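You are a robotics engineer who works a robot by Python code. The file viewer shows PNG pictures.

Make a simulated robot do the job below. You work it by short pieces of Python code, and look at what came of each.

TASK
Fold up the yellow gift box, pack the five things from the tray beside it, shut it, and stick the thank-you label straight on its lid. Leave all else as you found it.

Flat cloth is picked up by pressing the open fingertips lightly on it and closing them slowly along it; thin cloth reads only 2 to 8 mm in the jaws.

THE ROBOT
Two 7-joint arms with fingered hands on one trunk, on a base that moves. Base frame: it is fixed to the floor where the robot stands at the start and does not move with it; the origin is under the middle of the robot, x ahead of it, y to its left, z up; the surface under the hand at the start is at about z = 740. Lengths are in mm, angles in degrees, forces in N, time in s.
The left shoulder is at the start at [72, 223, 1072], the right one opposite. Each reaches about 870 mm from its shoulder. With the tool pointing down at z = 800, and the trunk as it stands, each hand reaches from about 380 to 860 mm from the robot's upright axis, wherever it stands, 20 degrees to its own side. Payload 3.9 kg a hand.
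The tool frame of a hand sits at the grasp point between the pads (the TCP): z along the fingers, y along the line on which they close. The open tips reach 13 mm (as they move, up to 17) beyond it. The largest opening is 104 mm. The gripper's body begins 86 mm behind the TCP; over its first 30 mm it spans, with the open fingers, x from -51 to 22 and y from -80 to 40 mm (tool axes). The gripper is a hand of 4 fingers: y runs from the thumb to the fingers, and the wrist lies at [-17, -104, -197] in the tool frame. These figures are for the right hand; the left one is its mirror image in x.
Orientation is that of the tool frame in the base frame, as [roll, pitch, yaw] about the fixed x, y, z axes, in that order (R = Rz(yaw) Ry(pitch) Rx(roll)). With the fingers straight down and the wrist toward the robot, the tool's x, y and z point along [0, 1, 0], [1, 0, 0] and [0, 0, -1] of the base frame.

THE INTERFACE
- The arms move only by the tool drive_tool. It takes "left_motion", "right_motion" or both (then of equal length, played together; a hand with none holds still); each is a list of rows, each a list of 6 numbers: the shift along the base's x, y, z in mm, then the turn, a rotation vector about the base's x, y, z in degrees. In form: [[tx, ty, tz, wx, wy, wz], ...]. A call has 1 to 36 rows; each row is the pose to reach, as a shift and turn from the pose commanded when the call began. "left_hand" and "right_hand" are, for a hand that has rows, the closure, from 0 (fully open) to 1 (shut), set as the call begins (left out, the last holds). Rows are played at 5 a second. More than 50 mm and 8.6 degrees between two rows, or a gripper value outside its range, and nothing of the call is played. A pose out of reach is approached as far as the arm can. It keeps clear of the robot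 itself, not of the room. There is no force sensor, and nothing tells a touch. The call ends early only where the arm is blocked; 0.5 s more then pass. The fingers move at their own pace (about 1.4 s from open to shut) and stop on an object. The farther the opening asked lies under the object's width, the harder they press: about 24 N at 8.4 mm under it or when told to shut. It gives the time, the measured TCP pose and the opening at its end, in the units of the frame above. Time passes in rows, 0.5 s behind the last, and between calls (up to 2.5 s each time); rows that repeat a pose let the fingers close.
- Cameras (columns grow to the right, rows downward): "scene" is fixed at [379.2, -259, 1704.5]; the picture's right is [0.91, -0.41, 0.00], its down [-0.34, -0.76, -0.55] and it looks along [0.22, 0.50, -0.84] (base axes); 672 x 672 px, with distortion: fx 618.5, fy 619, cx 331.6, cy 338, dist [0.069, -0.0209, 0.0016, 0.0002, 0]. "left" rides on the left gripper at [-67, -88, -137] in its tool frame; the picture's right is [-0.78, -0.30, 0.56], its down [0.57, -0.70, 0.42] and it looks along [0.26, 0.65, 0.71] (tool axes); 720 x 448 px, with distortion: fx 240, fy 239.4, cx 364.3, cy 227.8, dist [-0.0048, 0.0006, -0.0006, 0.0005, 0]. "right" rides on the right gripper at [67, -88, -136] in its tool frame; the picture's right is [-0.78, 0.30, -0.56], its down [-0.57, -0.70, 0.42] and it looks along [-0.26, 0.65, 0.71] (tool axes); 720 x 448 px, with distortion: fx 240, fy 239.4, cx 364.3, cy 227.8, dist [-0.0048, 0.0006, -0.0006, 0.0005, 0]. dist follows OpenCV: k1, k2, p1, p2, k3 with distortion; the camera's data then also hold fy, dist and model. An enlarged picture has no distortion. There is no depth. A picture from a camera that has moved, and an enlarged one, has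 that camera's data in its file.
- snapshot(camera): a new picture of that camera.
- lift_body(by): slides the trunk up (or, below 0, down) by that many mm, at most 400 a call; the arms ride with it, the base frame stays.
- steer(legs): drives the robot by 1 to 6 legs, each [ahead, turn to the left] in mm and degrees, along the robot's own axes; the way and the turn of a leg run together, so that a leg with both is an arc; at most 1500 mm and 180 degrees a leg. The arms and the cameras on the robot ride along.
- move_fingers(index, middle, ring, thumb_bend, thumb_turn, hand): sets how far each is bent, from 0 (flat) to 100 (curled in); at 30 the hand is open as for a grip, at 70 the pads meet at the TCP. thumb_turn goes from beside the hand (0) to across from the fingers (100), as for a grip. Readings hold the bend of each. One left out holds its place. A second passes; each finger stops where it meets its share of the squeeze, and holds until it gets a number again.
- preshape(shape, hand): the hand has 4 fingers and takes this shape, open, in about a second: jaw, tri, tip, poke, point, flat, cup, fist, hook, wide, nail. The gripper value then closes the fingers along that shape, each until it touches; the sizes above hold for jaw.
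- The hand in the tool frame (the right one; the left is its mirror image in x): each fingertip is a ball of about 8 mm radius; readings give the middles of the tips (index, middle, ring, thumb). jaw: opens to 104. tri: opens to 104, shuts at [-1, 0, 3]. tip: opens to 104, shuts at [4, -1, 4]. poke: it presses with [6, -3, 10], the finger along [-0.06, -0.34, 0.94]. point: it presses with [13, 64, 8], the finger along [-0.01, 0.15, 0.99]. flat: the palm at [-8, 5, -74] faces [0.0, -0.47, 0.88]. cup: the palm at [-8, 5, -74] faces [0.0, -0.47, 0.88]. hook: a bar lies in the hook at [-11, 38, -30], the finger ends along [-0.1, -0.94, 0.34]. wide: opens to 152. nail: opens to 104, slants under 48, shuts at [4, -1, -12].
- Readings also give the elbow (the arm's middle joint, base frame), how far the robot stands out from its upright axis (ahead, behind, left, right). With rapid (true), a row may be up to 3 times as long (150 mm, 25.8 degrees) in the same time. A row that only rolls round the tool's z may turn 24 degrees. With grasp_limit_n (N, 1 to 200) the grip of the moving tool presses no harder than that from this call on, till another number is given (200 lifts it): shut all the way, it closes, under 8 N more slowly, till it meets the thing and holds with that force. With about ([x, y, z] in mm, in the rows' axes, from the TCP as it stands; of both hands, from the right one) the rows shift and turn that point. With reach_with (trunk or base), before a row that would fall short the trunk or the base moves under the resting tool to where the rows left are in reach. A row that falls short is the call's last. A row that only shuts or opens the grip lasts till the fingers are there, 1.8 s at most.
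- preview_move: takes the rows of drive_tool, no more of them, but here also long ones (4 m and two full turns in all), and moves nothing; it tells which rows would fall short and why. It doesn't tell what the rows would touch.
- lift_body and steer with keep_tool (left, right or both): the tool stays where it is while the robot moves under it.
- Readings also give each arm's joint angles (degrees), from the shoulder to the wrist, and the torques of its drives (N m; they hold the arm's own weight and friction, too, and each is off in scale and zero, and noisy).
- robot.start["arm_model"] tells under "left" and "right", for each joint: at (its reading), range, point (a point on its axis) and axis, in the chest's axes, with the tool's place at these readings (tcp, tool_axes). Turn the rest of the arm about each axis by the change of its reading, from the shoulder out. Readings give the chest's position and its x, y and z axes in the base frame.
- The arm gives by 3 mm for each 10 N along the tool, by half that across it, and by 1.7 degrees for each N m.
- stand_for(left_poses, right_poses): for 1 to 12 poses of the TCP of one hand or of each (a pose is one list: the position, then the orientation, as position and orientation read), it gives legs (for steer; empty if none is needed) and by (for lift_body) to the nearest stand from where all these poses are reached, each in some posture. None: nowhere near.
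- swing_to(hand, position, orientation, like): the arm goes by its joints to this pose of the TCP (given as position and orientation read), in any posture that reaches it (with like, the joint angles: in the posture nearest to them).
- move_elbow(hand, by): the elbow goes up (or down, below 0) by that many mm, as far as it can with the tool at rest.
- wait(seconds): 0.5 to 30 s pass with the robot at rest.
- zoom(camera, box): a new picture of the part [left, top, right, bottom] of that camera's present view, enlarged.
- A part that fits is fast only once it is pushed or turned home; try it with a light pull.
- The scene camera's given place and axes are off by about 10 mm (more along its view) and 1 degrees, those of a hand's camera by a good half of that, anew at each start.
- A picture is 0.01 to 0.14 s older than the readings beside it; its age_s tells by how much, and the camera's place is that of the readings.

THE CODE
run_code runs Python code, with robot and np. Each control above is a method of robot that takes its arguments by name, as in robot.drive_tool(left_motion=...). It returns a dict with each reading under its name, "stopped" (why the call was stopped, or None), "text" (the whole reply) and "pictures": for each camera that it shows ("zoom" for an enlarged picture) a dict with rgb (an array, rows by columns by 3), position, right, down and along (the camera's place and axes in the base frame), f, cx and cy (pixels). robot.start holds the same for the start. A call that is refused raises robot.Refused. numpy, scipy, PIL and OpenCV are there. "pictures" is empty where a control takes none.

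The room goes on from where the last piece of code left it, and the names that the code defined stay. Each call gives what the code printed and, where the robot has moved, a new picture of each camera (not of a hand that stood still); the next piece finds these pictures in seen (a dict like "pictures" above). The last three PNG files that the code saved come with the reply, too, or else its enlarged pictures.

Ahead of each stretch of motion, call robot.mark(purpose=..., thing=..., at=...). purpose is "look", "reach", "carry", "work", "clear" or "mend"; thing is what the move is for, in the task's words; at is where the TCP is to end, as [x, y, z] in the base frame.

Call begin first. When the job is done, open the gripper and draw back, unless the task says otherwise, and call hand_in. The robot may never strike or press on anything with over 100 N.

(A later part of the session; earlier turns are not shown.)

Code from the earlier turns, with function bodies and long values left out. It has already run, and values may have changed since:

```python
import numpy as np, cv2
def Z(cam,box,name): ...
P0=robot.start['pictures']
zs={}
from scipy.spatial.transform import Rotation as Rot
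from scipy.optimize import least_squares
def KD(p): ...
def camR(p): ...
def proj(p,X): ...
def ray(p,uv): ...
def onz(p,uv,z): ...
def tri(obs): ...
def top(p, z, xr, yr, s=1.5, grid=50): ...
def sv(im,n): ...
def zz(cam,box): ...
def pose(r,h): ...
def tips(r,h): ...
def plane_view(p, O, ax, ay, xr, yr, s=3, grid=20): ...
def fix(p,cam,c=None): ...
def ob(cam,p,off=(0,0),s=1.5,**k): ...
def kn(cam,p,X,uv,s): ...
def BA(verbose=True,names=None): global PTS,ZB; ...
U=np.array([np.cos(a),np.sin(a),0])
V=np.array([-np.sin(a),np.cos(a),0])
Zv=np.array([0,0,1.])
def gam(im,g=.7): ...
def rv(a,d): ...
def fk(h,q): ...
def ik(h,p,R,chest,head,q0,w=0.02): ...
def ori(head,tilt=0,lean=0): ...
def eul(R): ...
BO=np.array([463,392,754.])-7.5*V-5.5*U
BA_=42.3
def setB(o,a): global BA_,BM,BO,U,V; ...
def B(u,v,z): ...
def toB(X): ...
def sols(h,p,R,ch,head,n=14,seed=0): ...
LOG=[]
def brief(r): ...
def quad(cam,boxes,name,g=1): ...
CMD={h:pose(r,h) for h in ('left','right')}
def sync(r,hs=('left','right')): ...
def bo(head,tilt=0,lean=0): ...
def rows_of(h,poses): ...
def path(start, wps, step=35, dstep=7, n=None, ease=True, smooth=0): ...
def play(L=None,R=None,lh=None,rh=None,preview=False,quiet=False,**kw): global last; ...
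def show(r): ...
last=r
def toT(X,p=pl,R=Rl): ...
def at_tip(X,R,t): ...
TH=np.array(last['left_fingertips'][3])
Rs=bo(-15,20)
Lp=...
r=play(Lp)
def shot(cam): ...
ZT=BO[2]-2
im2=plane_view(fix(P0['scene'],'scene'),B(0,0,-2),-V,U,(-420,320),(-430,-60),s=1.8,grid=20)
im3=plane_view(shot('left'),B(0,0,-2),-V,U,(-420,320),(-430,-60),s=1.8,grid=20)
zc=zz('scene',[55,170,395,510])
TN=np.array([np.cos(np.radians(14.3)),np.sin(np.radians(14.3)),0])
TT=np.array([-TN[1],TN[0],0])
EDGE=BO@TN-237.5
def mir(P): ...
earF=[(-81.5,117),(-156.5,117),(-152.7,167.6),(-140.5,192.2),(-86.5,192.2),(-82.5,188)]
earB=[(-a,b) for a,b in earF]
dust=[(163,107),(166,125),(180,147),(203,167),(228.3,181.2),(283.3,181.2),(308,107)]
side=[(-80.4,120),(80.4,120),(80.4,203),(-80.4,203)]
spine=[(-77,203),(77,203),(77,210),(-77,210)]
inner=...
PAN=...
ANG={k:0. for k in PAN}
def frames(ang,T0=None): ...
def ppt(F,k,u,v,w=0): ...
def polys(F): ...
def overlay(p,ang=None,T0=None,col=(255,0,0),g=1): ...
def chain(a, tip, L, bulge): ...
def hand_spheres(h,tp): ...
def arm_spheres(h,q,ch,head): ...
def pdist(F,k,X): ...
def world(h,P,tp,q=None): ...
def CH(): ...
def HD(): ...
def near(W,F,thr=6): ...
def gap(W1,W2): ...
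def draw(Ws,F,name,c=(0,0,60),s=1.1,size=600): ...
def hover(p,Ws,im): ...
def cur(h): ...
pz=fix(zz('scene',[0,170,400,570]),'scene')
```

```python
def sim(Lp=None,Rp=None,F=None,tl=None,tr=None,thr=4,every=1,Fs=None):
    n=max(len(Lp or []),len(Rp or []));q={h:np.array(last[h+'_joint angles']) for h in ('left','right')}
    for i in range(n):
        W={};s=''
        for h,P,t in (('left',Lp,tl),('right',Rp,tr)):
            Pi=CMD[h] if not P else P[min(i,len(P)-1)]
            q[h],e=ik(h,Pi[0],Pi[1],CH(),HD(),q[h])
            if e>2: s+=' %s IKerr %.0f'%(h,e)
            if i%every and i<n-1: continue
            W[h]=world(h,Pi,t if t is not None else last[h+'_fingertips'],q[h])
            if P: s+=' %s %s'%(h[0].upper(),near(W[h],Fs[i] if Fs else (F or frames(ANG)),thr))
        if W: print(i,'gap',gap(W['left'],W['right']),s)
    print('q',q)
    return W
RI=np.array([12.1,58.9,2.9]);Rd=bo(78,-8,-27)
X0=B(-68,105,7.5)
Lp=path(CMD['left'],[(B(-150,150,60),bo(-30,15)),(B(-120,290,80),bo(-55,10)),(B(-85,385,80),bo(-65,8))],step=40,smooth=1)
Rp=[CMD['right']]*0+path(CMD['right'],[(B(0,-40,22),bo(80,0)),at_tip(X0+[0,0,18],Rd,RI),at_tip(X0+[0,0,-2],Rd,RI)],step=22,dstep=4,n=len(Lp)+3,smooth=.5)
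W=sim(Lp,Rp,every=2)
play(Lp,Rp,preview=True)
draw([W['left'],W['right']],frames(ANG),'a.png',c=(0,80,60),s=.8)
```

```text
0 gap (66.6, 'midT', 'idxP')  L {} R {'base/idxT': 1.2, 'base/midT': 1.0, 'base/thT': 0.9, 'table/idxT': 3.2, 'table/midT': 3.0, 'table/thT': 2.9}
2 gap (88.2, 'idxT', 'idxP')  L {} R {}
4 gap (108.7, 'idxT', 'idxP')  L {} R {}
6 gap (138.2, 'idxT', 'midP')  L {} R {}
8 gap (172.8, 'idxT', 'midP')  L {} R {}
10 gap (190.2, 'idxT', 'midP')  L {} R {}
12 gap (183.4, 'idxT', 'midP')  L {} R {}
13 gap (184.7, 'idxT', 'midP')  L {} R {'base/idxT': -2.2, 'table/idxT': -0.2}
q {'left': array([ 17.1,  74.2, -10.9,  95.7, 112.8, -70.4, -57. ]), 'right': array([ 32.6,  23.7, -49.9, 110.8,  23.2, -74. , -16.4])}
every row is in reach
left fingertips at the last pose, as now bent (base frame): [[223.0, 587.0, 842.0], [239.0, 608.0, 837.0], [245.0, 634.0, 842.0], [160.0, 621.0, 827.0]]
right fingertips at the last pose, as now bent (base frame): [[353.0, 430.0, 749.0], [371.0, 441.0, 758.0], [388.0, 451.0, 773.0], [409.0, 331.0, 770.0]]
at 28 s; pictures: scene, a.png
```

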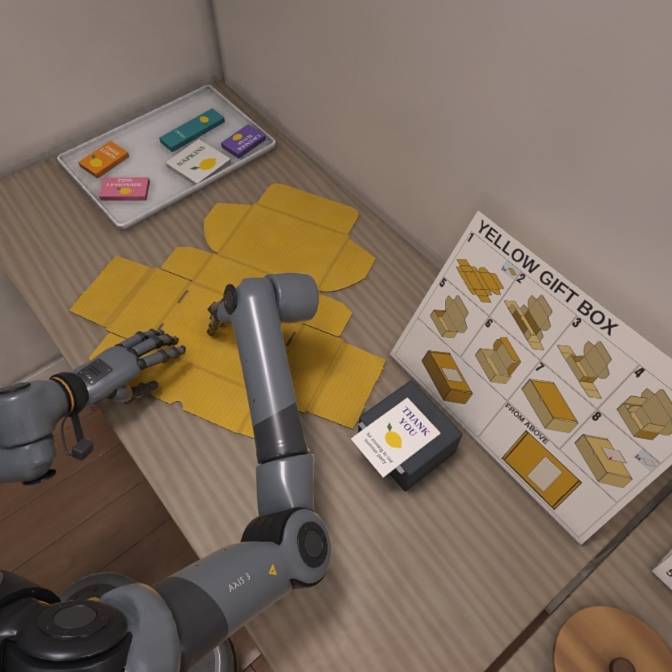

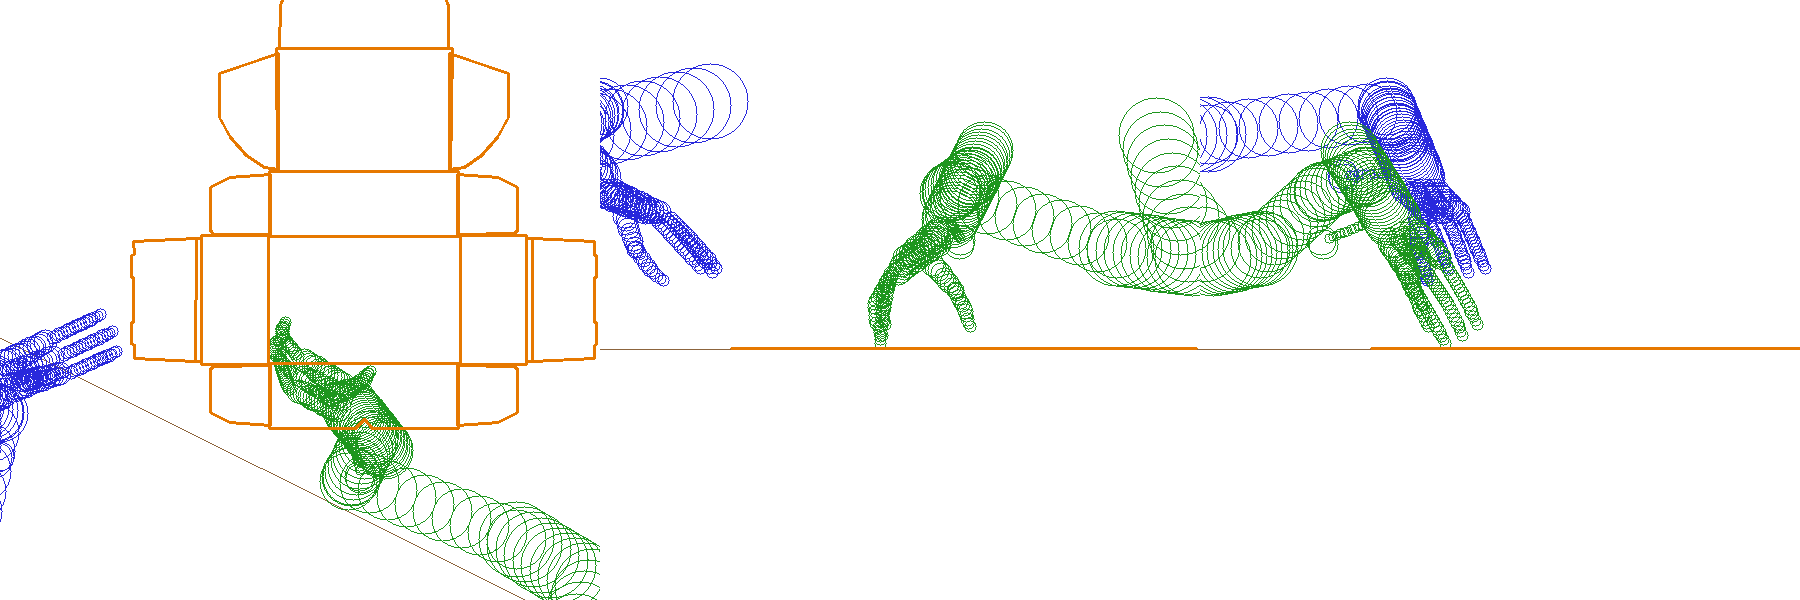

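```python
X1=X0+(-155*U+63*V); print('overhang',EDGE-X1@TN)
Dr=path(Rp[-1],[at_tip(X1+[0,0,-2],Rd,RI)],step=16)
W=sim(Lp,Rp+Dr,every=30)
play(Lp,Rp+Dr,preview=True)
print(fk('right',ik('right',*Dr[-1],CH(),HD(),np.array([32.6,23.7,-49.9,110.8,23.2,-74.,-16.4]))[0])[2])
```

```text
overhang 28.151112424490805
0 gap (66.6, 'midT', 'idxP')  L {} R {'base/idxT': 1.2, 'base/midT': 1.0, 'base/thT': 0.9, 'table/idxT': 3.2, 'table/midT': 3.0, 'table/thT': 2.9}
25 gap (182.0, 'idxT', 'ringM')  L {} R {}
q {'left': array([ 17.1,  74.2, -10.9,  95.7, 112.8, -70.4, -57. ]), 'right': array([ 25. ,  17. , -67.6, 124.5,   3.1, -86.3,  -1.7])}
every row is in reach
left fingertips at the last pose, as now bent (base frame): [[223.0, 587.0, 842.0], [239.0, 608.0, 837.0], [245.0, 634.0, 842.0], [160.0, 621.0, 827.0]]
right fingertips at the last pose, as now bent (base frame): [[195.0, 377.0, 749.0], [212.0, 389.0, 759.0], [229.0, 398.0, 773.0], [251.0, 278.0, 769.0]]
[[  69.8 -153.7    0.1]
 [  78.5 -222.6    1.9]
 [ 115.2 -245.6  -73.2]
 [ 211.1 -271.5 -252.1]
 [ 232.  -162.1 -232.4]
 [ 295.3   36.5 -114. ]
 [ 322.6   57.5 -156.8]]
at 30 s; pictures: scene
```

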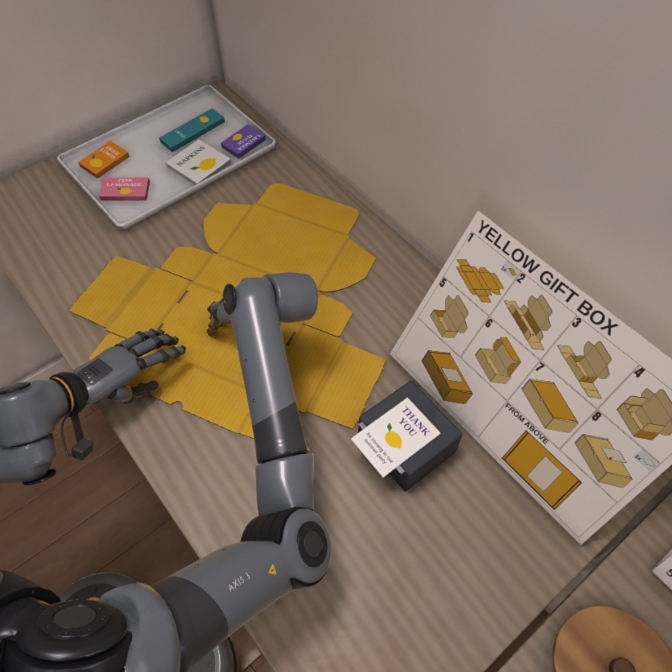

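```python
robot.mark(purpose='reach',thing='yellow gift box',at=Rp[-1][0].tolist())
r=play(Lp,Rp)
print(r['right_fingertips'])
```

```text
t=33.4 stopped=None base=[0.7, 6.5, 41.8] chest=[0.4, -0.0, 1071.5]
 left B[-84.3 384.   80.2] w=58.2 bend=[15.0, 15.0, 15.0, 80.0, 98.0] q=[20, 79, -17, 96, 118, -67, -59] elbow=[-221.5, 470.6, 1028.1]
 right B[-74.9  48.   22.4] w=96.4 bend=[30.0, 30.0, 30.0, 36.0, 97.0] q=[33, 24, -50, 111, 23, -74, -15] elbow=[393.3, -59.8, 853.2]
   left err [ 0.7 -1.   0.2] [-0.2 -0.1 -0.1] tips [[-64.2, 307.8, 100.0], [-39.3, 313.7, 94.6], [-17.9, 328.8, 100.0], [-90.3, 375.1, 84.0]]
   right err [-0.4  0.8  1.5] [ 0.2 -0.3 -0.2] tips [[-68.2, 105.8, 7.3], [-47.8, 102.5, 16.5], [-28.6, 98.8, 31.0], [-90.2, -9.4, 28.5]]
[[12.1, 58.9, 2.9], [-10.5, 60.1, 4.0], [-34.5, 60.1, 0.0], [-0.3, -59.7, 1.3]]
at 33 s; pictures: scene, right, left
```

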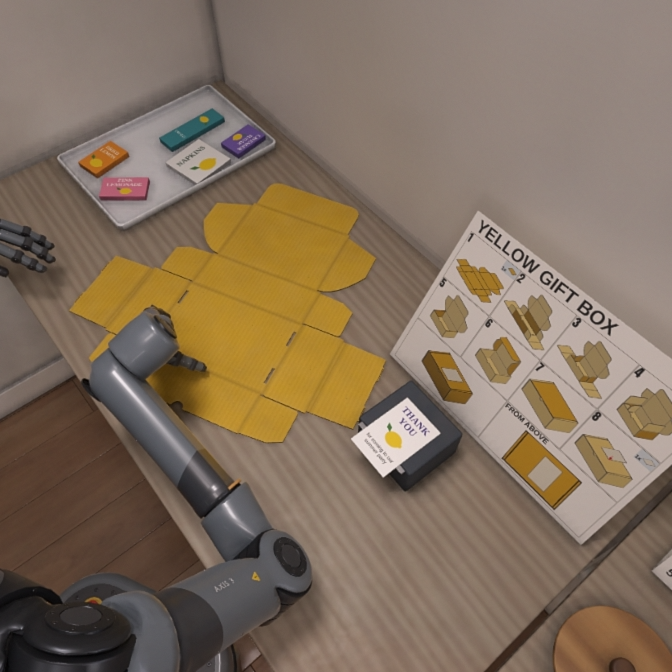

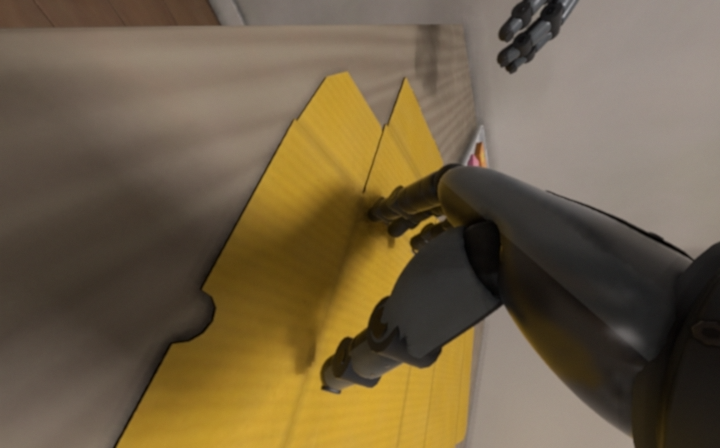

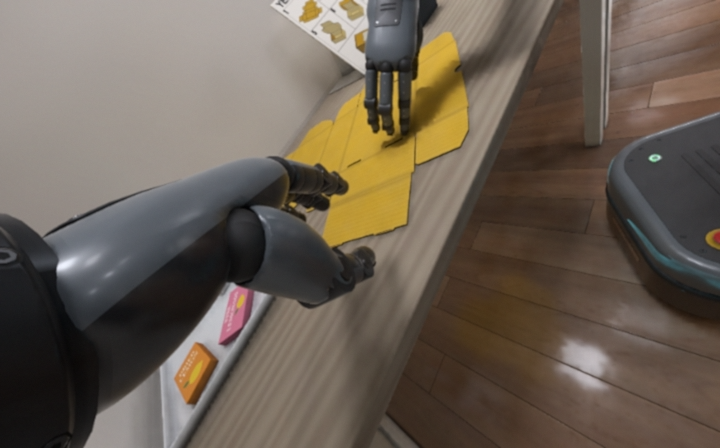

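```python
X1=X0+(-160*U+65*V); print('overhang',EDGE-X1@TN)
Dr=path(CMD['right'],[at_tip(X0-8*U+3*V+[0,0,-2.5],Rd,RI),at_tip(X1+[0,0,-2.5],Rd,RI)],step=14)
robot.mark(purpose='carry',thing='yellow gift box',at=Dr[-1][0].tolist())
r=play(None,Dr)
```

```text
overhang 33.51894158405776
t=36.8 stopped=None base=[0.7, 6.5, 41.8] chest=[0.6, -0.0, 1071.4]
 left B[-84.2 383.9  80.2] w=58.2 bend=[15.0, 15.0, 15.0, 80.0, 98.0] q=[20, 79, -17, 96, 118, -67, -59] elbow=[-221.5, 470.6, 1028.1]
 right B[-234.4  112.    19.8] w=95.1 bend=[30.0, 30.0, 30.0, 36.0, 97.0] q=[25, 17, -69, 125, 2, -87, 0] elbow=[337.4, -61.5, 820.3]
   left err [ 0.8 -1.1  0.2] [-0.2 -0.1 -0.1] tips [[-64.1, 307.8, 100.0], [-39.3, 313.6, 94.6], [-17.8, 328.7, 100.0], [-90.3, 375.1, 84.0]]
   right err [ 0.  -0.2 -0.6] [ 0.1  0.1 -0.3] tips [[-227.3, 169.4, 4.9], [-207.3, 166.4, 13.7], [-188.0, 162.8, 28.0], [-249.8, 54.6, 26.1]]
at 37 s; pictures: scene, right
```

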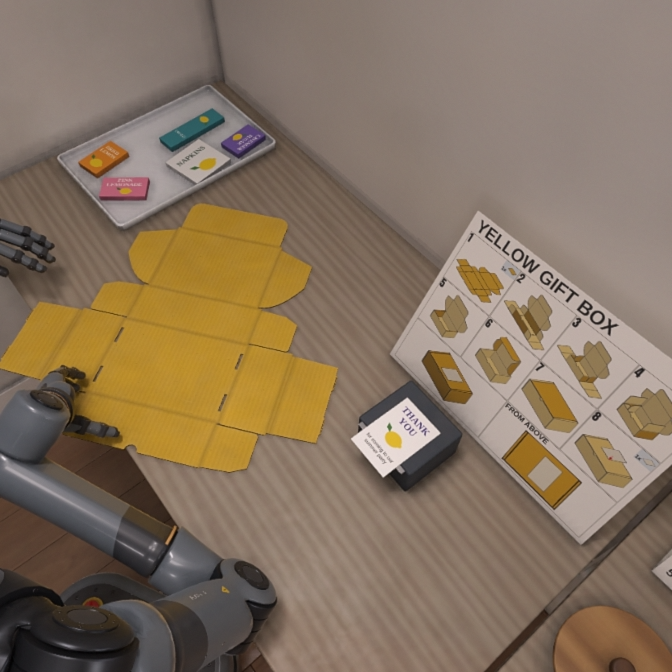

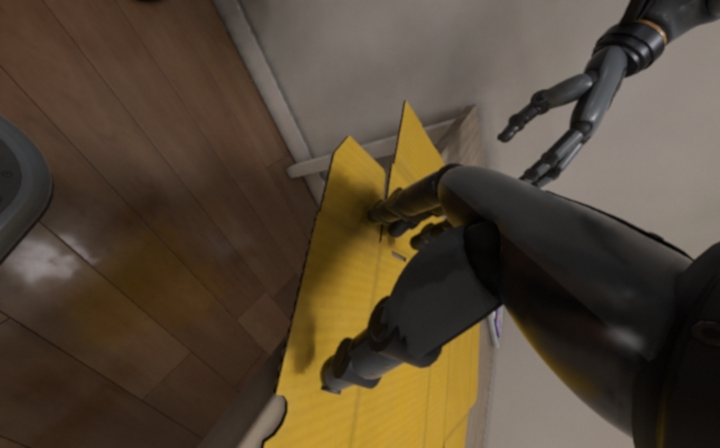

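```python
pz=fix(zz('scene',[0,160,345,505]),'scene')
sv(plane_view(pz,B(-130,55,0),-V,U,(-320,320),(-220,440),s=1.6,grid=20),'a.png')
pl_=shot('left');sv(pl_['rgb'],'b.png')
```

```text
at 41 s; pictures: a.png, b.png
```

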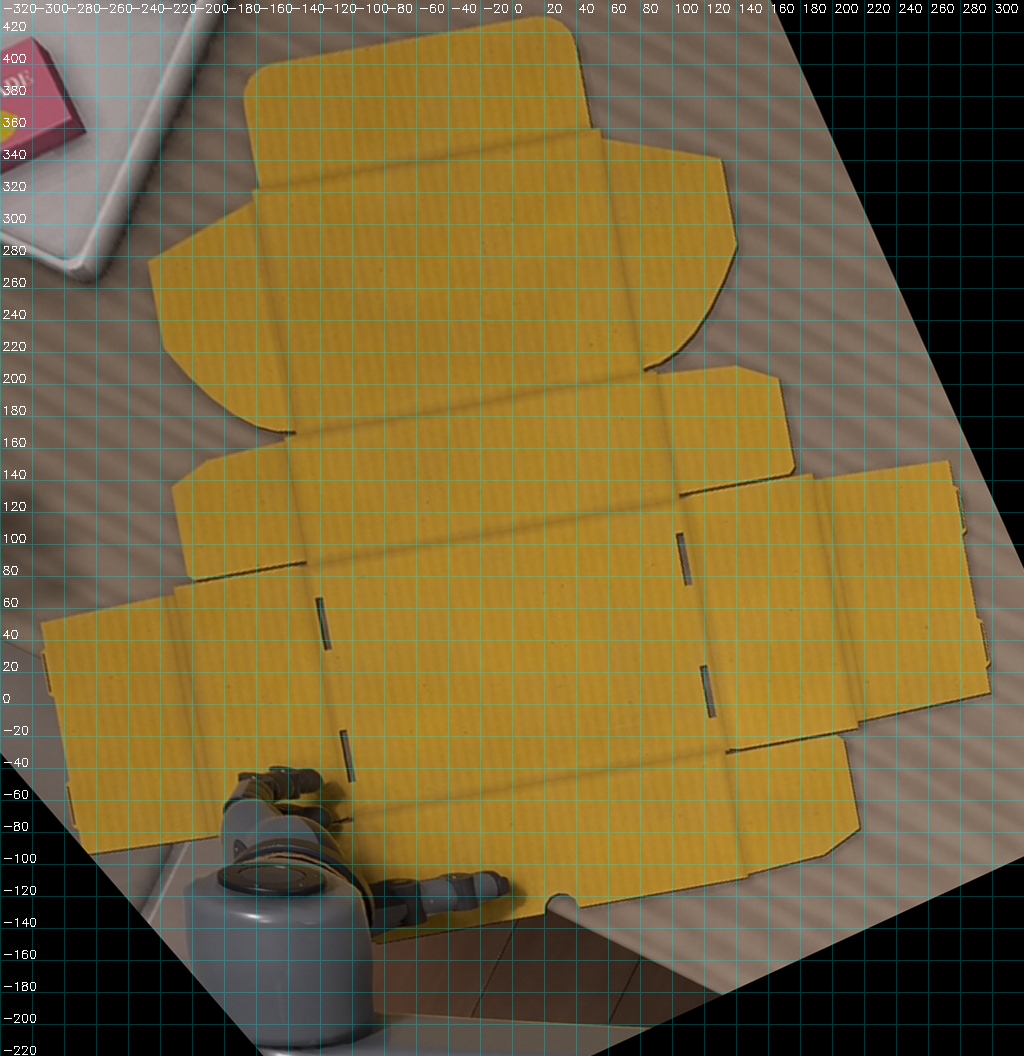

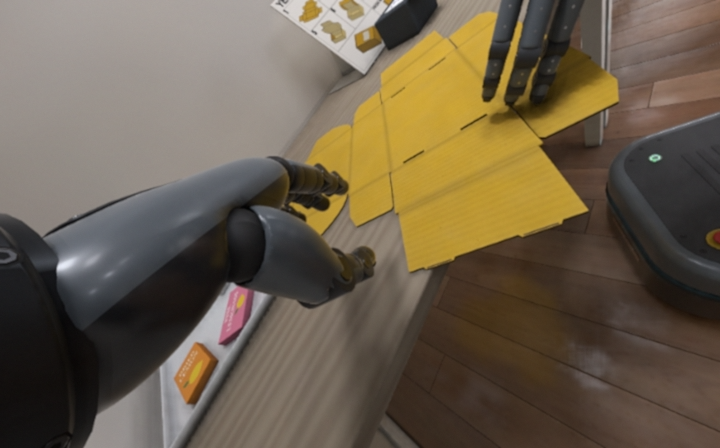

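```python
setB(B(-100.7,53,0),BA_+10.3)
def fit(picks,angs=(),free='xya',apply=True,prior=None):
    # picks: (picture,panel,u,v,px,py)
    x0=np.r_[np.zeros(6),[ANG[a] for a in angs]]
    mask=np.array([c in free for c in 'xyzrpa']+[True]*len(angs))
    def mk(y):
        x=x0.copy();x[mask]=y;A=dict(ANG);A.update(zip(angs,x[6:]))
        return A,(BM@Rot.from_rotvec(np.radians(x[3:6])).as_matrix(),B(*x[:3])),x
    def res(y):
        A,T,x=mk(y);F=frames(A,T);r=[]
        for p,k,u,v,a,b in picks:
            X=ppt(F,k,u,v);r+=list((proj(p,X)[0]-(a,b))*np.dot(X-p['position'],p['along'])/p['f'])
        return np.r_[r,0.01*(y-x0[mask])]
    s=least_squares(res,x0[mask],loss='soft_l1',f_scale=2);A,T,x=mk(s.x)
    print('shift',x[:6],{a:round(A[a],1) for a in angs},'res mm',np.round(np.hypot(*s.fun[:2*len(picks)].reshape(-1,2).T),1))
    if apply: ANG.update(A);setB(B(x[0],x[1],0),BA_+x[5])
    return A,T
z1=fix(zz('left',[380,60,640,290]),'left')
z2=fix(zz('right',[280,80,460,230]),'right')
z3=fix(zz('scene',[0,270,130,400]),'scene')
sv(overlay(z1),'a.png');sv(overlay(z2),'b.png');sv(np.hstack([overlay(z3),overlay(pz)]),'c.png')
print(z1['rgb'].shape,'c',EDGE-BO@TN,TN@BM)
```

```text
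(450, 720, 3) c -132.52748145905605 [ 0.8 -0.6  0. ]
at 43 s; pictures: a.png, b.png, c.png
```

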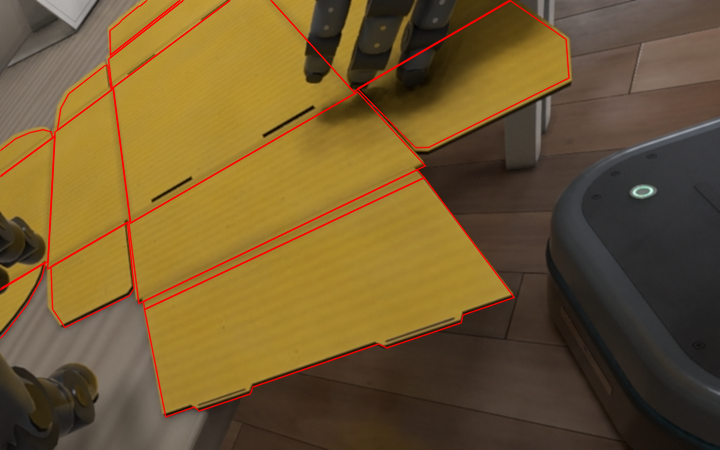

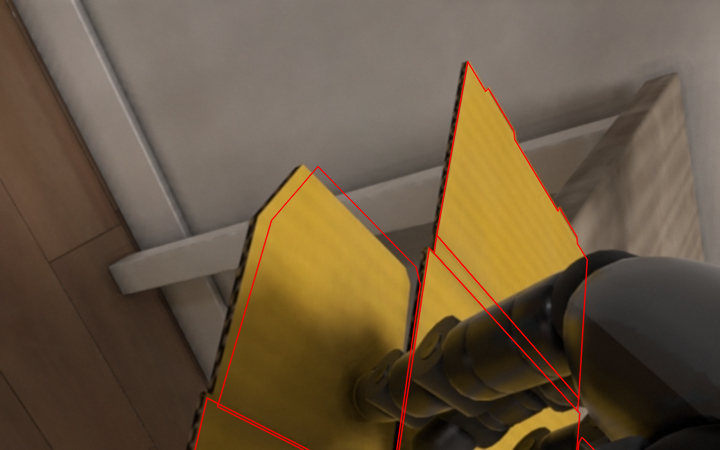

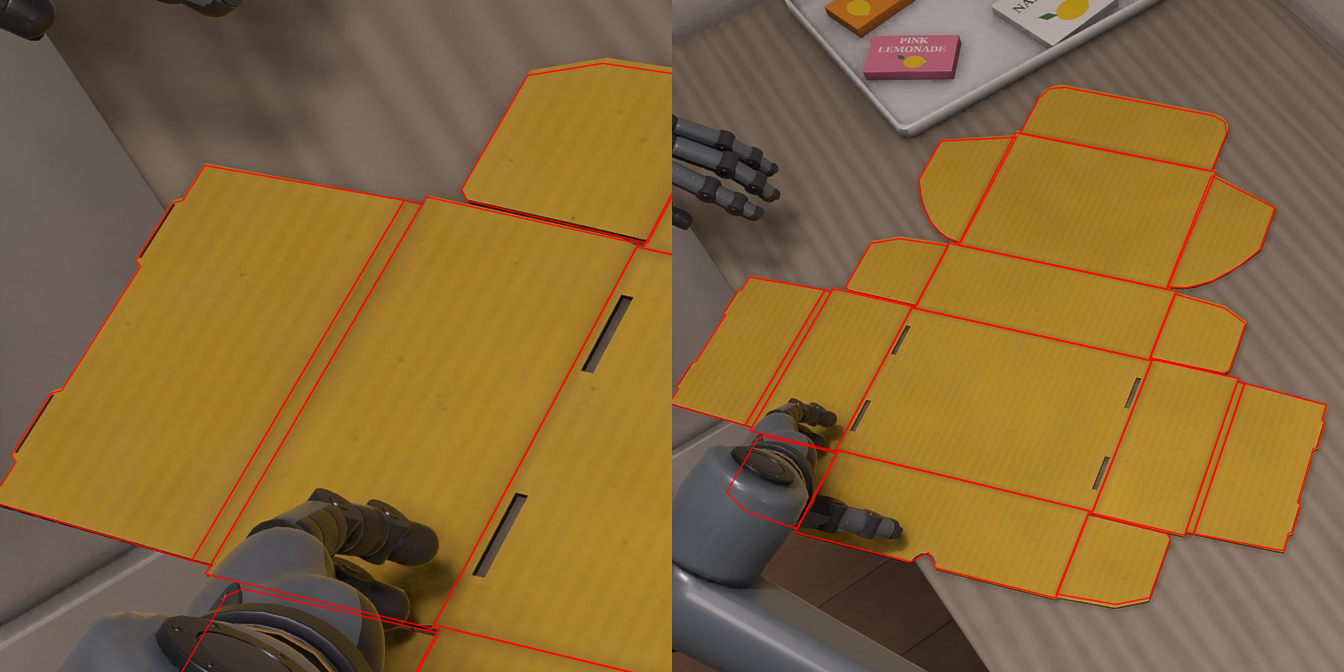

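```python
earF[2]=(-154.3,167.6);earF[3]=(-141.5,192.2)
for k,P in (('eLF',earF),('eRF',mir(earF)),('eLB',[(-a,b) for a,b in earF]),('eRB',[(-a,-b) for a,b in earF])): PAN[k]=PAN[k][:3]+(P,)
robot.mark(purpose='reach',thing='front wall of the yellow gift box',at=B(-165,200,-10).tolist())
r=robot.preshape(shape='flat',hand='left');last=r;LOG.append(r);show(r);print(r['left_fingertips'])
```

```text
t=44.0 stopped=None base=[0.7, 6.5, 41.8] chest=[0.5, -0.0, 1071.4]
 left B[ 75.3 322.7  80.1] w=95.9 bend=[1.0, 2.0, 1.0, 74.0, 4.0] q=[20, 79, -17, 96, 118, -67, -59] elbow=[-221.5, 470.6, 1028.1]
 right B[-121.    82.1   19.8] w=96.1 bend=[28.0, 30.0, 30.0, 36.0, 97.0] q=[25, 17, -69, 125, 2, -87, 0] elbow=[337.4, -61.5, 820.3]
   left err [ 0.5 -1.1  0.1] [-0.1 -0.  -0.1] tips [[81.8, 231.8, 115.6], [110.2, 228.1, 112.8], [136.6, 243.9, 116.4], [45.6, 267.0, 131.6]]
   right err [ 0.  -0.  -0.6] [ 0.2  0.  -0.1] tips [[-103.2, 140.0, 4.8], [-84.7, 130.9, 13.7], [-66.4, 123.9, 28.1], [-146.3, 28.3, 26.0]]
[[-16.6, 93.7, -22.5], [9.9, 104.0, -18.2], [39.4, 95.9, -23.0], [-42.8, 53.2, -44.4]]
at 44 s; pictures: scene, left
```

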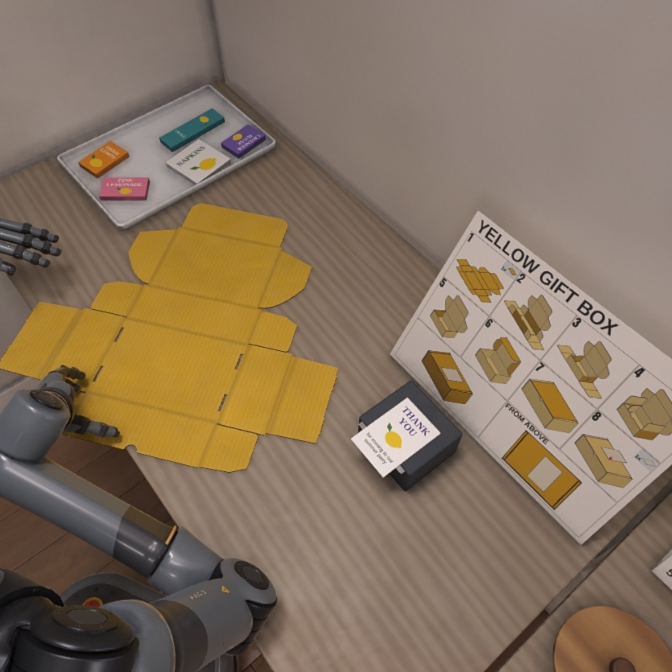

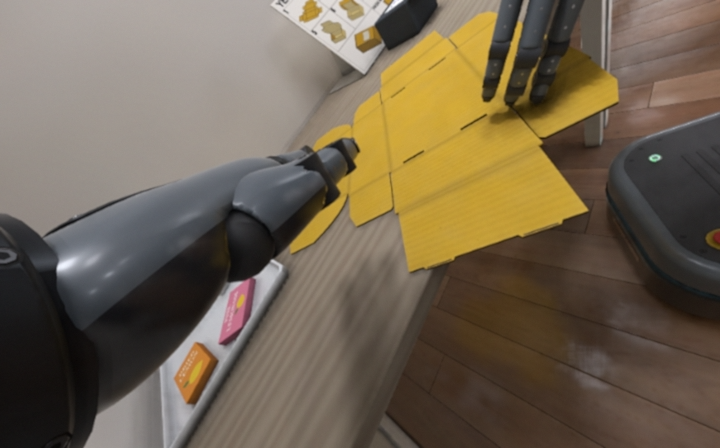

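```python
z=fix(zz('right',[490,10,720,200]),'right')
def outline(p,Ws,im,col=(0,255,0)):
    m=np.zeros(im.shape[:2],np.uint8)
    for W in Ws:
        for X,r,uv in zip(W[0],W[1],proj(p,W[0])):
            if np.isfinite(uv).all() and np.abs(uv).max()<3000: cv2.circle(m,(int(uv[0]),int(uv[1])),int(r*p['f']/max(10,(X-p['position'])@p['along'])),255,-1)
    cv2.drawContours(im,cv2.findContours(m,cv2.RETR_LIST,cv2.CHAIN_APPROX_NONE)[0],-1,col,1);return im
sv(outline(z,[cur('left')],gam(z['rgb']).copy()),'a.png')
TFL=np.array(last['left_fingertips']);LR=TFL[2]
TRO=np.array([[12.1,58.9,2.9],[-11.7,60.6,4.4],[-34.5,60.1,0],[.1,-59.7,.8]])
Rh=bo(90,-1.5,-3.6)
HR=at_tip(B(-8,42,5),Rh,RI)
Rp=path(CMD['right'],[(CMD['right'][0]+[0,0,22],CMD['right'][1]),at_tip(B(-12,46,32),Rh,RI),HR],step=25,dstep=5,smooth=.6)
Rf=bo(-76,28)
Lp=path(CMD['left'],[at_tip(B(0,245,100),bo(-76,14),LR),at_tip(B(-112,240,55),bo(-76,22),LR),at_tip(B(-135,225,-18),Rf,LR)],step=35,smooth=.6)
Lp2=path(Lp[-1],[at_tip(B(-120,100,-18),Rf,LR)],step=30)
W=sim(Lp+Lp2,Rp,every=2,tr=TRO)
play(Lp+Lp2,Rp,preview=True)
draw([W['left'],W['right']],frames(ANG),'b.png',c=(-60,120,60),s=1)
```

```text
0 gap (168.4, 'idxT', 'ringM')  L {} R {}
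2 gap (122.4, 'idxT', 'ringM')  L {} R {}
4 gap (114.3, 'midT', 'midP')  L {} R {}
6 gap (149.1, 'midT', 'idxM')  L {} R {}
8 gap (199.6, 'ringT', 'idxT')  L {} R {}
10 gap (207.5, 'ringT', 'idxT')  L {} R {'base/idxT': -2.7, 'base/midT': -2.7, 'base/ringT': 3.1, 'base/thT': 3.1, 'table/idxT': -0.7, 'table/midT': -0.7}
12 gap (198.5, 'ringT', 'idxT')  L {} R {'base/idxT': -2.7, 'base/midT': -2.7, 'base/ringT': 3.1, 'base/thT': 3.1, 'table/idxT': -0.7, 'table/midT': -0.7}
14 gap (155.9, 'ringT', 'idxT')  L {'eLF/midM': 3.6, 'eLF/midT': 3.9, 'eLF/ringM': 0.3, 'eLF/ringT': 3.5} R {'base/idxT': -2.7, 'base/midT': -2.7, 'base/ringT': 3.1, 'base/thT': 3.1, 'table/idxT': -0.7, 'table/midT': -0.7}
16 gap (119.5, 'ringT', 'idxT')  L {'F/midM': 2.3, 'F/midT': 3.3, 'eLF/midP': -2.2, 'eLF/midM': -1.9, 'eLF/midT': 3.7, 'eLF/ringP': -9.6, 'eLF/ringM': -2.0, 'eLF/ringT': 3.5, 'eLF/palm': 3.9} R {'base/idxT': -2.7, 'base/midT': -2.7, 'base/ringT': 3.1, 'base/thT': 3.1, 'table/idxT': -0.7, 'table/midT': -0.7}
17 gap (112.8, 'ringT', 'idxT')  L {'F/midP': 3.8, 'F/midM': -0.1, 'F/midT': 3.3, 'F/ringM': 2.9, 'F/ringT': 3.5, 'eLF/midP': -3.3, 'eLF/midM': -2.4, 'eLF/ringP': -9.6, 'eLF/ringM': -2.0, 'eLF/ringT': 3.5, 'eLF/palm': -6.3} R {'base/idxT': -2.7, 'base/midT': -2.7, 'base/ringT': 3.1, 'base/thT': 3.1, 'table/idxT': -0.7, 'table/midT': -0.7}
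q {'left': array([-32.6,  58. , -10.4, 130.4, 106.4, -37.2, -77.6]), 'right': array([ 35.9,  20.8, -34.2,  99.2,  64.3, -85.7, -45.8])}
every row is in reach
left fingertips at the last pose, as now bent (base frame): [[186.0, 290.0, 725.0], [208.0, 309.0, 726.0], [210.0, 339.0, 726.0], [134.0, 285.0, 726.0]]
right fingertips at the last pose, as now bent (base frame): [[323.0, 391.0, 749.0], [338.0, 408.0, 749.0], [353.0, 427.0, 754.0], [424.0, 324.0, 754.0]]
at 48 s; pictures: scene, a.png, b.png
```

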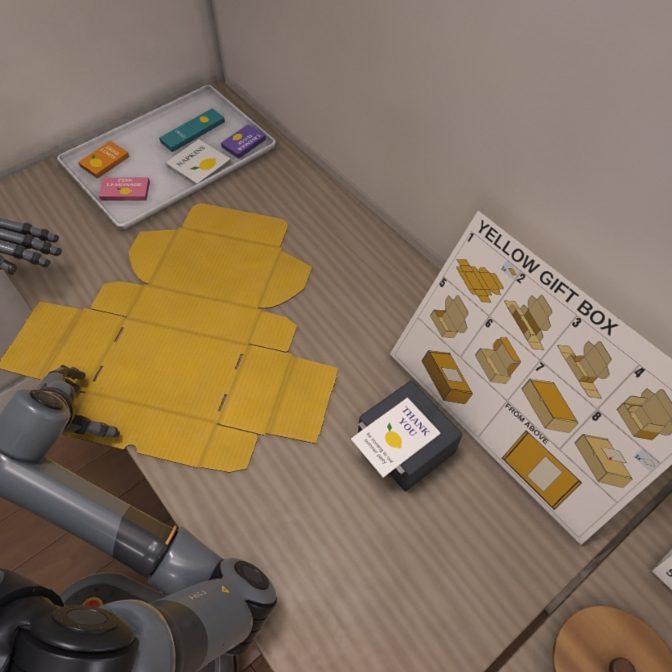

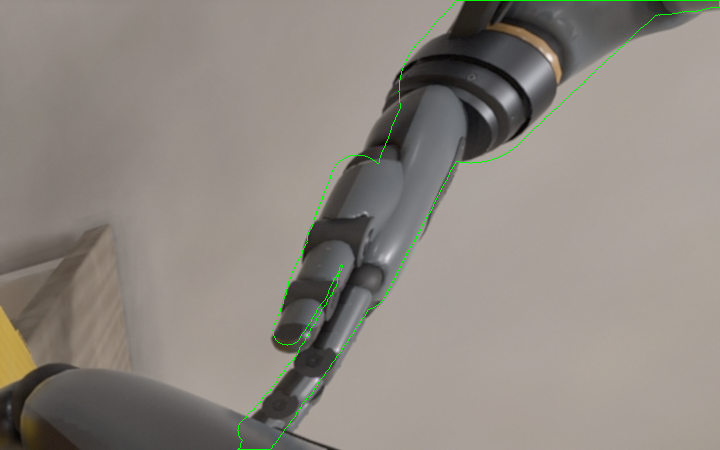

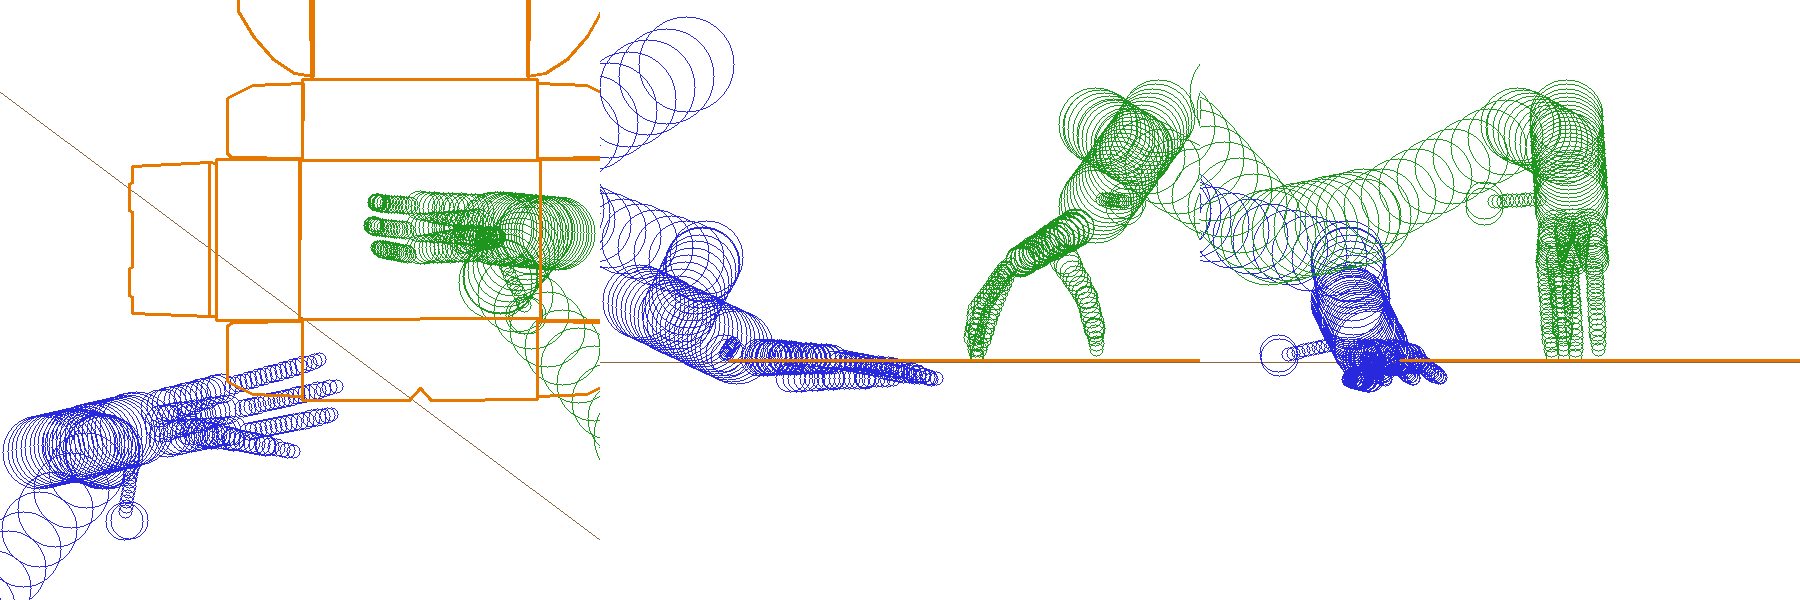

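```python
Lp=path(CMD['left'],[at_tip(B(0,245,100),bo(-76,14),LR),at_tip(B(-112,240,55),bo(-76,22),LR),at_tip(B(-138,228,-26),Rf,LR),at_tip(B(-124,100,-28),Rf,LR)],step=35,smooth=.7)
robot.mark(purpose='reach',thing='front wall of the yellow gift box',at=Lp[-1][0].tolist())
W=sim(Lp,Rp,every=3,tr=TRO)
r=play(Lp,Rp,rh=0)
```

```text
0 gap (168.4, 'idxT', 'ringM')  L {} R {}
3 gap (112.1, 'idxT', 'midP')  L {} R {}
6 gap (149.3, 'midT', 'idxM')  L {} R {}
9 gap (207.5, 'ringT', 'idxT')  L {} R {}
12 gap (168.2, 'ringT', 'idxT')  L {} R {'base/idxT': -2.7, 'base/midT': -2.7, 'base/ringT': 3.1, 'base/thT': 3.1, 'table/idxT': -0.7, 'table/midT': -0.7}
15 gap (118.4, 'ringT', 'idxT')  L {'eLF/ringP': -0.8, 'eLF/palm': -1.0} R {'base/idxT': -2.7, 'base/midT': -2.7, 'base/ringT': 3.1, 'base/thT': 3.1, 'table/idxT': -0.7, 'table/midT': -0.7}
q {'left': array([-32.8,  56.5, -11.2, 129.2, 105.9, -37.7, -79.1]), 'right': array([ 35.9,  20.8, -34.2,  99.2,  64.3, -85.7, -45.8])}
t=53.1 stopped=None base=[0.7, 6.4, 41.8] chest=[0.3, -0.5, 1071.7]
 left B[-181.   162.8  -94.7] w=95.9 bend=[1.0, 0.0, 0.0, 33.0, 1.0] q=[-30, 63, -15, 129, 113, -32, -82] elbow=[-329.2, 342.4, 951.5]
 right B[  3.9 -15.6  12.4] w=95.5 bend=[30.0, 30.0, 30.0, 36.0, 97.0] q=[36, 22, -35, 99, 65, -85, -46] elbow=[401.0, -34.3, 869.3]
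   left err [-0.9  0.7 -1.4] [-0.1  0.4 -0.2] tips [[-178.6, 89.3, -28.0], [-149.8, 82.7, -27.8], [-124.6, 100.4, -27.5], [-214.8, 125.7, -27.0]]
   right err [0.1 1.2 2.2] [ 0.4 -0.1  0.1] tips [[-8.0, 42.1, 7.1], [14.6, 44.4, 7.9], [38.3, 44.6, 13.5], [4.3, -75.3, 12.3]]
at 53 s; pictures: scene, right, left
```

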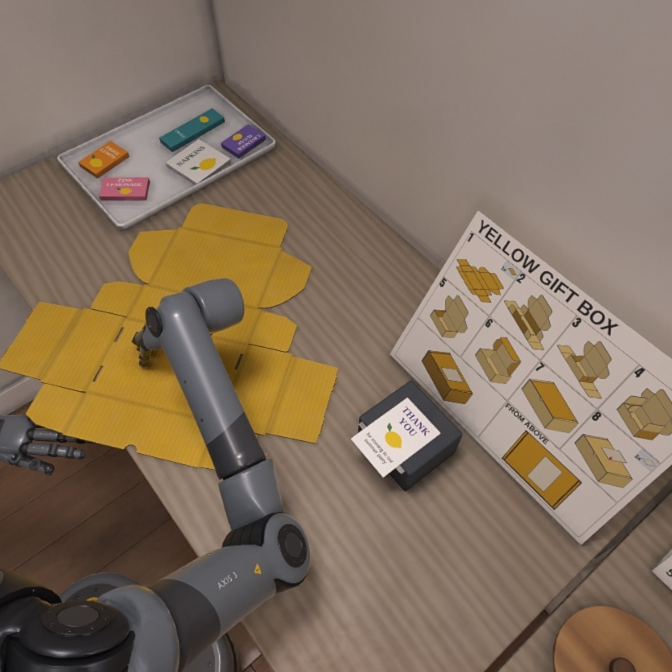

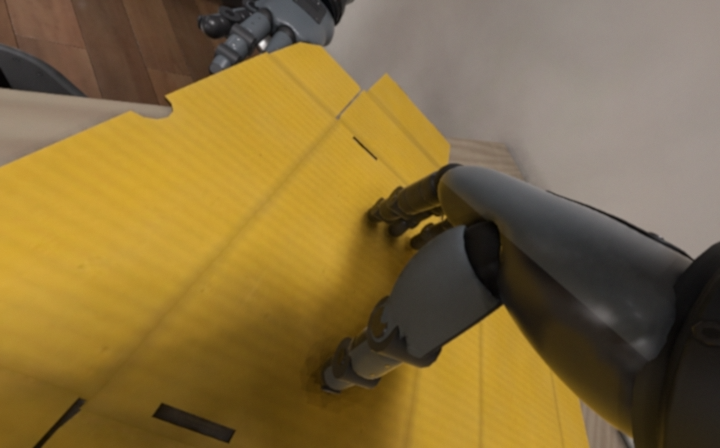

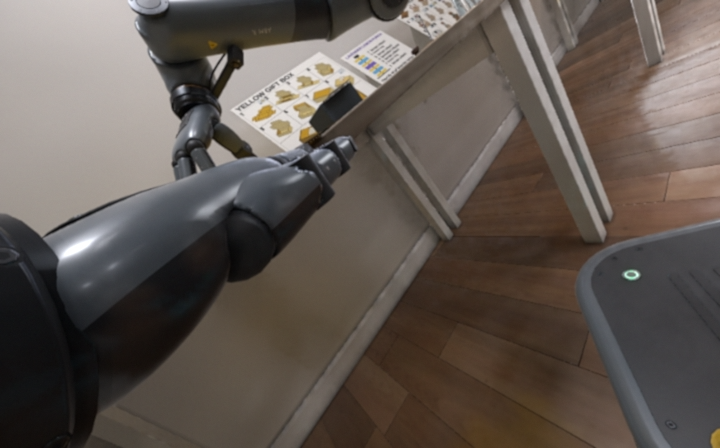

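```python
def wallpt(phi,r,v,off=9.7,s=-1):
    a=np.radians(phi);return B(s*(79+r*np.cos(a)+off*np.sin(a)),v,r*np.sin(a)-off*np.cos(a))
ph=[0,10,20,32,44,56,68,80,92,103,112,118]
Lp=[at_tip(wallpt(p,45+min(p,60)/60*12,98-min(p,60)/60*14),bo(-76,28-10*p/118),LR) for p in ph]
Fs=[frames({**ANG,'F':p}) for p in ph]
W=sim(Lp,None,Fs=Fs,every=2)
robot.mark(purpose='work',thing='front wall of the yellow gift box',at=Lp[-1][0].tolist())
r=play(Lp)
ANG['F']=118
sv(overlay(fix(zz('scene',[0,230,300,530]),'scene')),'a.png');sv(overlay(shot('right')),'b.png')
```

```text
0 gap (114.3, 'ringT', 'idxT')  L {'F/midP': -0.3, 'F/midM': -9.9, 'F/midT': -6.8, 'F/ringM': -7.2, 'F/ringT': -6.5, 'eLF/midP': -5.0, 'eLF/midM': -8.3, 'eLF/ringP': -8.6, 'eLF/ringM': -9.5, 'eLF/ringT': -5.4, 'eLF/palm': -0.5}
2 gap (115.5, 'ringT', 'idxT')  L {'F/midP': 2.8, 'F/midM': 1.9, 'F/midT': 3.5, 'F/ringM': -5.9, 'F/ringT': -5.1, 'eLF/midM': 3.7, 'eLF/ringP': -9.9, 'eLF/ringM': -7.9, 'eLF/ringT': -0.7, 'eLF/palm': 2.0}
4 gap (109.9, 'ringT', 'idxM')  L {'F/ringP': 3.2, 'F/ringM': -2.7, 'F/ringT': -2.7, 'eLF/ringP': -2.4, 'eLF/ringM': -2.5}
6 gap (96.3, 'ringT', 'idxM')  L {'F/ringM': 0.3, 'F/ringT': -0.9, 'eLF/ringM': 2.9}
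8 gap (78.2, 'ringT', 'idxP')  L {'F/ringM': 3.4, 'F/ringT': -0.0}
10 gap (62.9, 'ringT', 'idxP')  L {'F/ringT': 0.7}
11 gap (58.6, 'ringT', 'idxP')  L {'F/ringT': 0.9}
q {'left': array([ 26.1, 100.8, -56.8, 140.7, 126.8, -12.2, -61.1]), 'right': array([ 36.4,  21.7, -35. ,  99.2,  65.1, -84.9, -45.5])}
t=56.2 stopped=None base=[0.8, 6.4, 41.8] chest=[-0.7, 0.2, 1073.7]
 left B[-119.1  154.4    5.7] w=95.9 bend=[1.0, 0.0, 0.0, 33.0, 1.0] q=[-6, 92, -24, 140, 108, -20, -48] elbow=[-281.4, 439.4, 1072.8]
 right B[  4.3 -15.6  12.5] w=93.0 bend=[32.0, 29.0, 30.0, 36.0, 97.0] q=[36, 22, -35, 99, 65, -84, -46] elbow=[395.2, -32.7, 869.6]
   left err [ 0.3 -1.7  2.3] [-0.  -0.2 -0.5] tips [[-115.3, 70.6, 58.9], [-86.9, 65.8, 57.7], [-62.3, 80.6, 59.9], [-151.2, 106.4, 67.2]]
   right err [0.5 1.2 2.3] [ 0.4 -0.3 -0.3] tips [[-6.3, 43.6, 8.7], [16.2, 45.2, 7.8], [39.1, 44.3, 13.7], [4.3, -75.3, 12.4]]
at 57 s; pictures: scene, left, a.png, b.png
```

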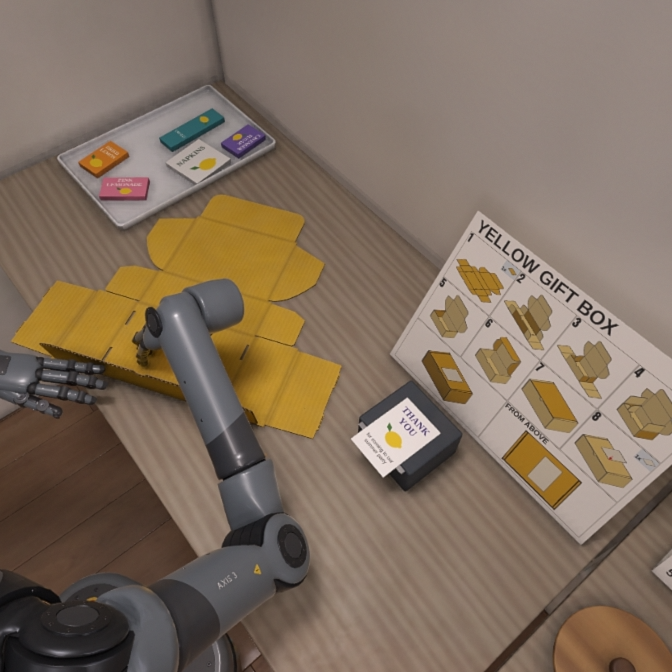

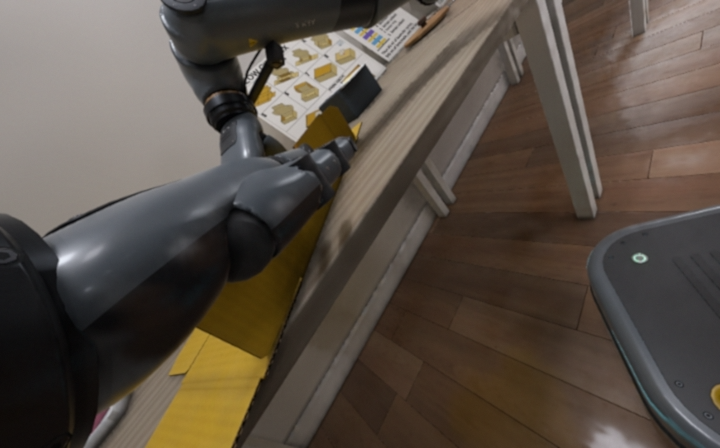

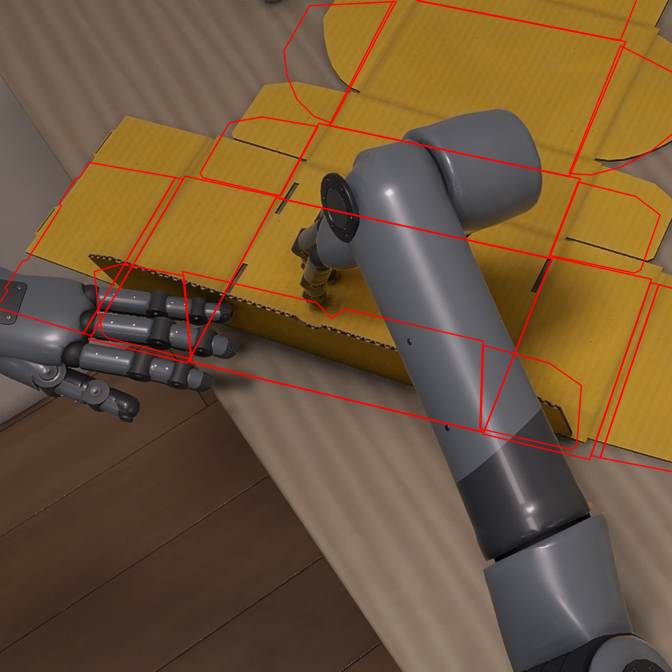

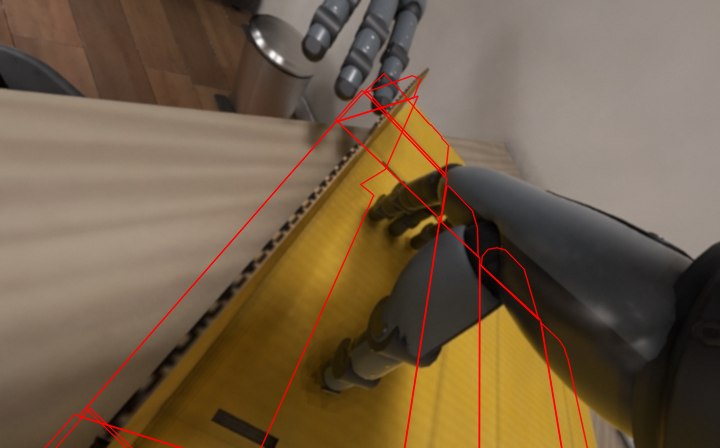

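```python
za=fix(zz('scene',[0,255,190,445]),'scene');zb=fix(zz('scene',[180,260,370,450]),'scene')
sv(np.hstack([za['rgb'],zb['rgb']]),'a.png')
zr=fix(zz('right',[200,40,480,215]),'right');zr2=fix(zz('right',[90,280,360,448]),'right')
sv(np.vstack([zr['rgb'],zr2['rgb']]),'b.png')
```

```text
at 60 s; pictures: a.png, b.png
```

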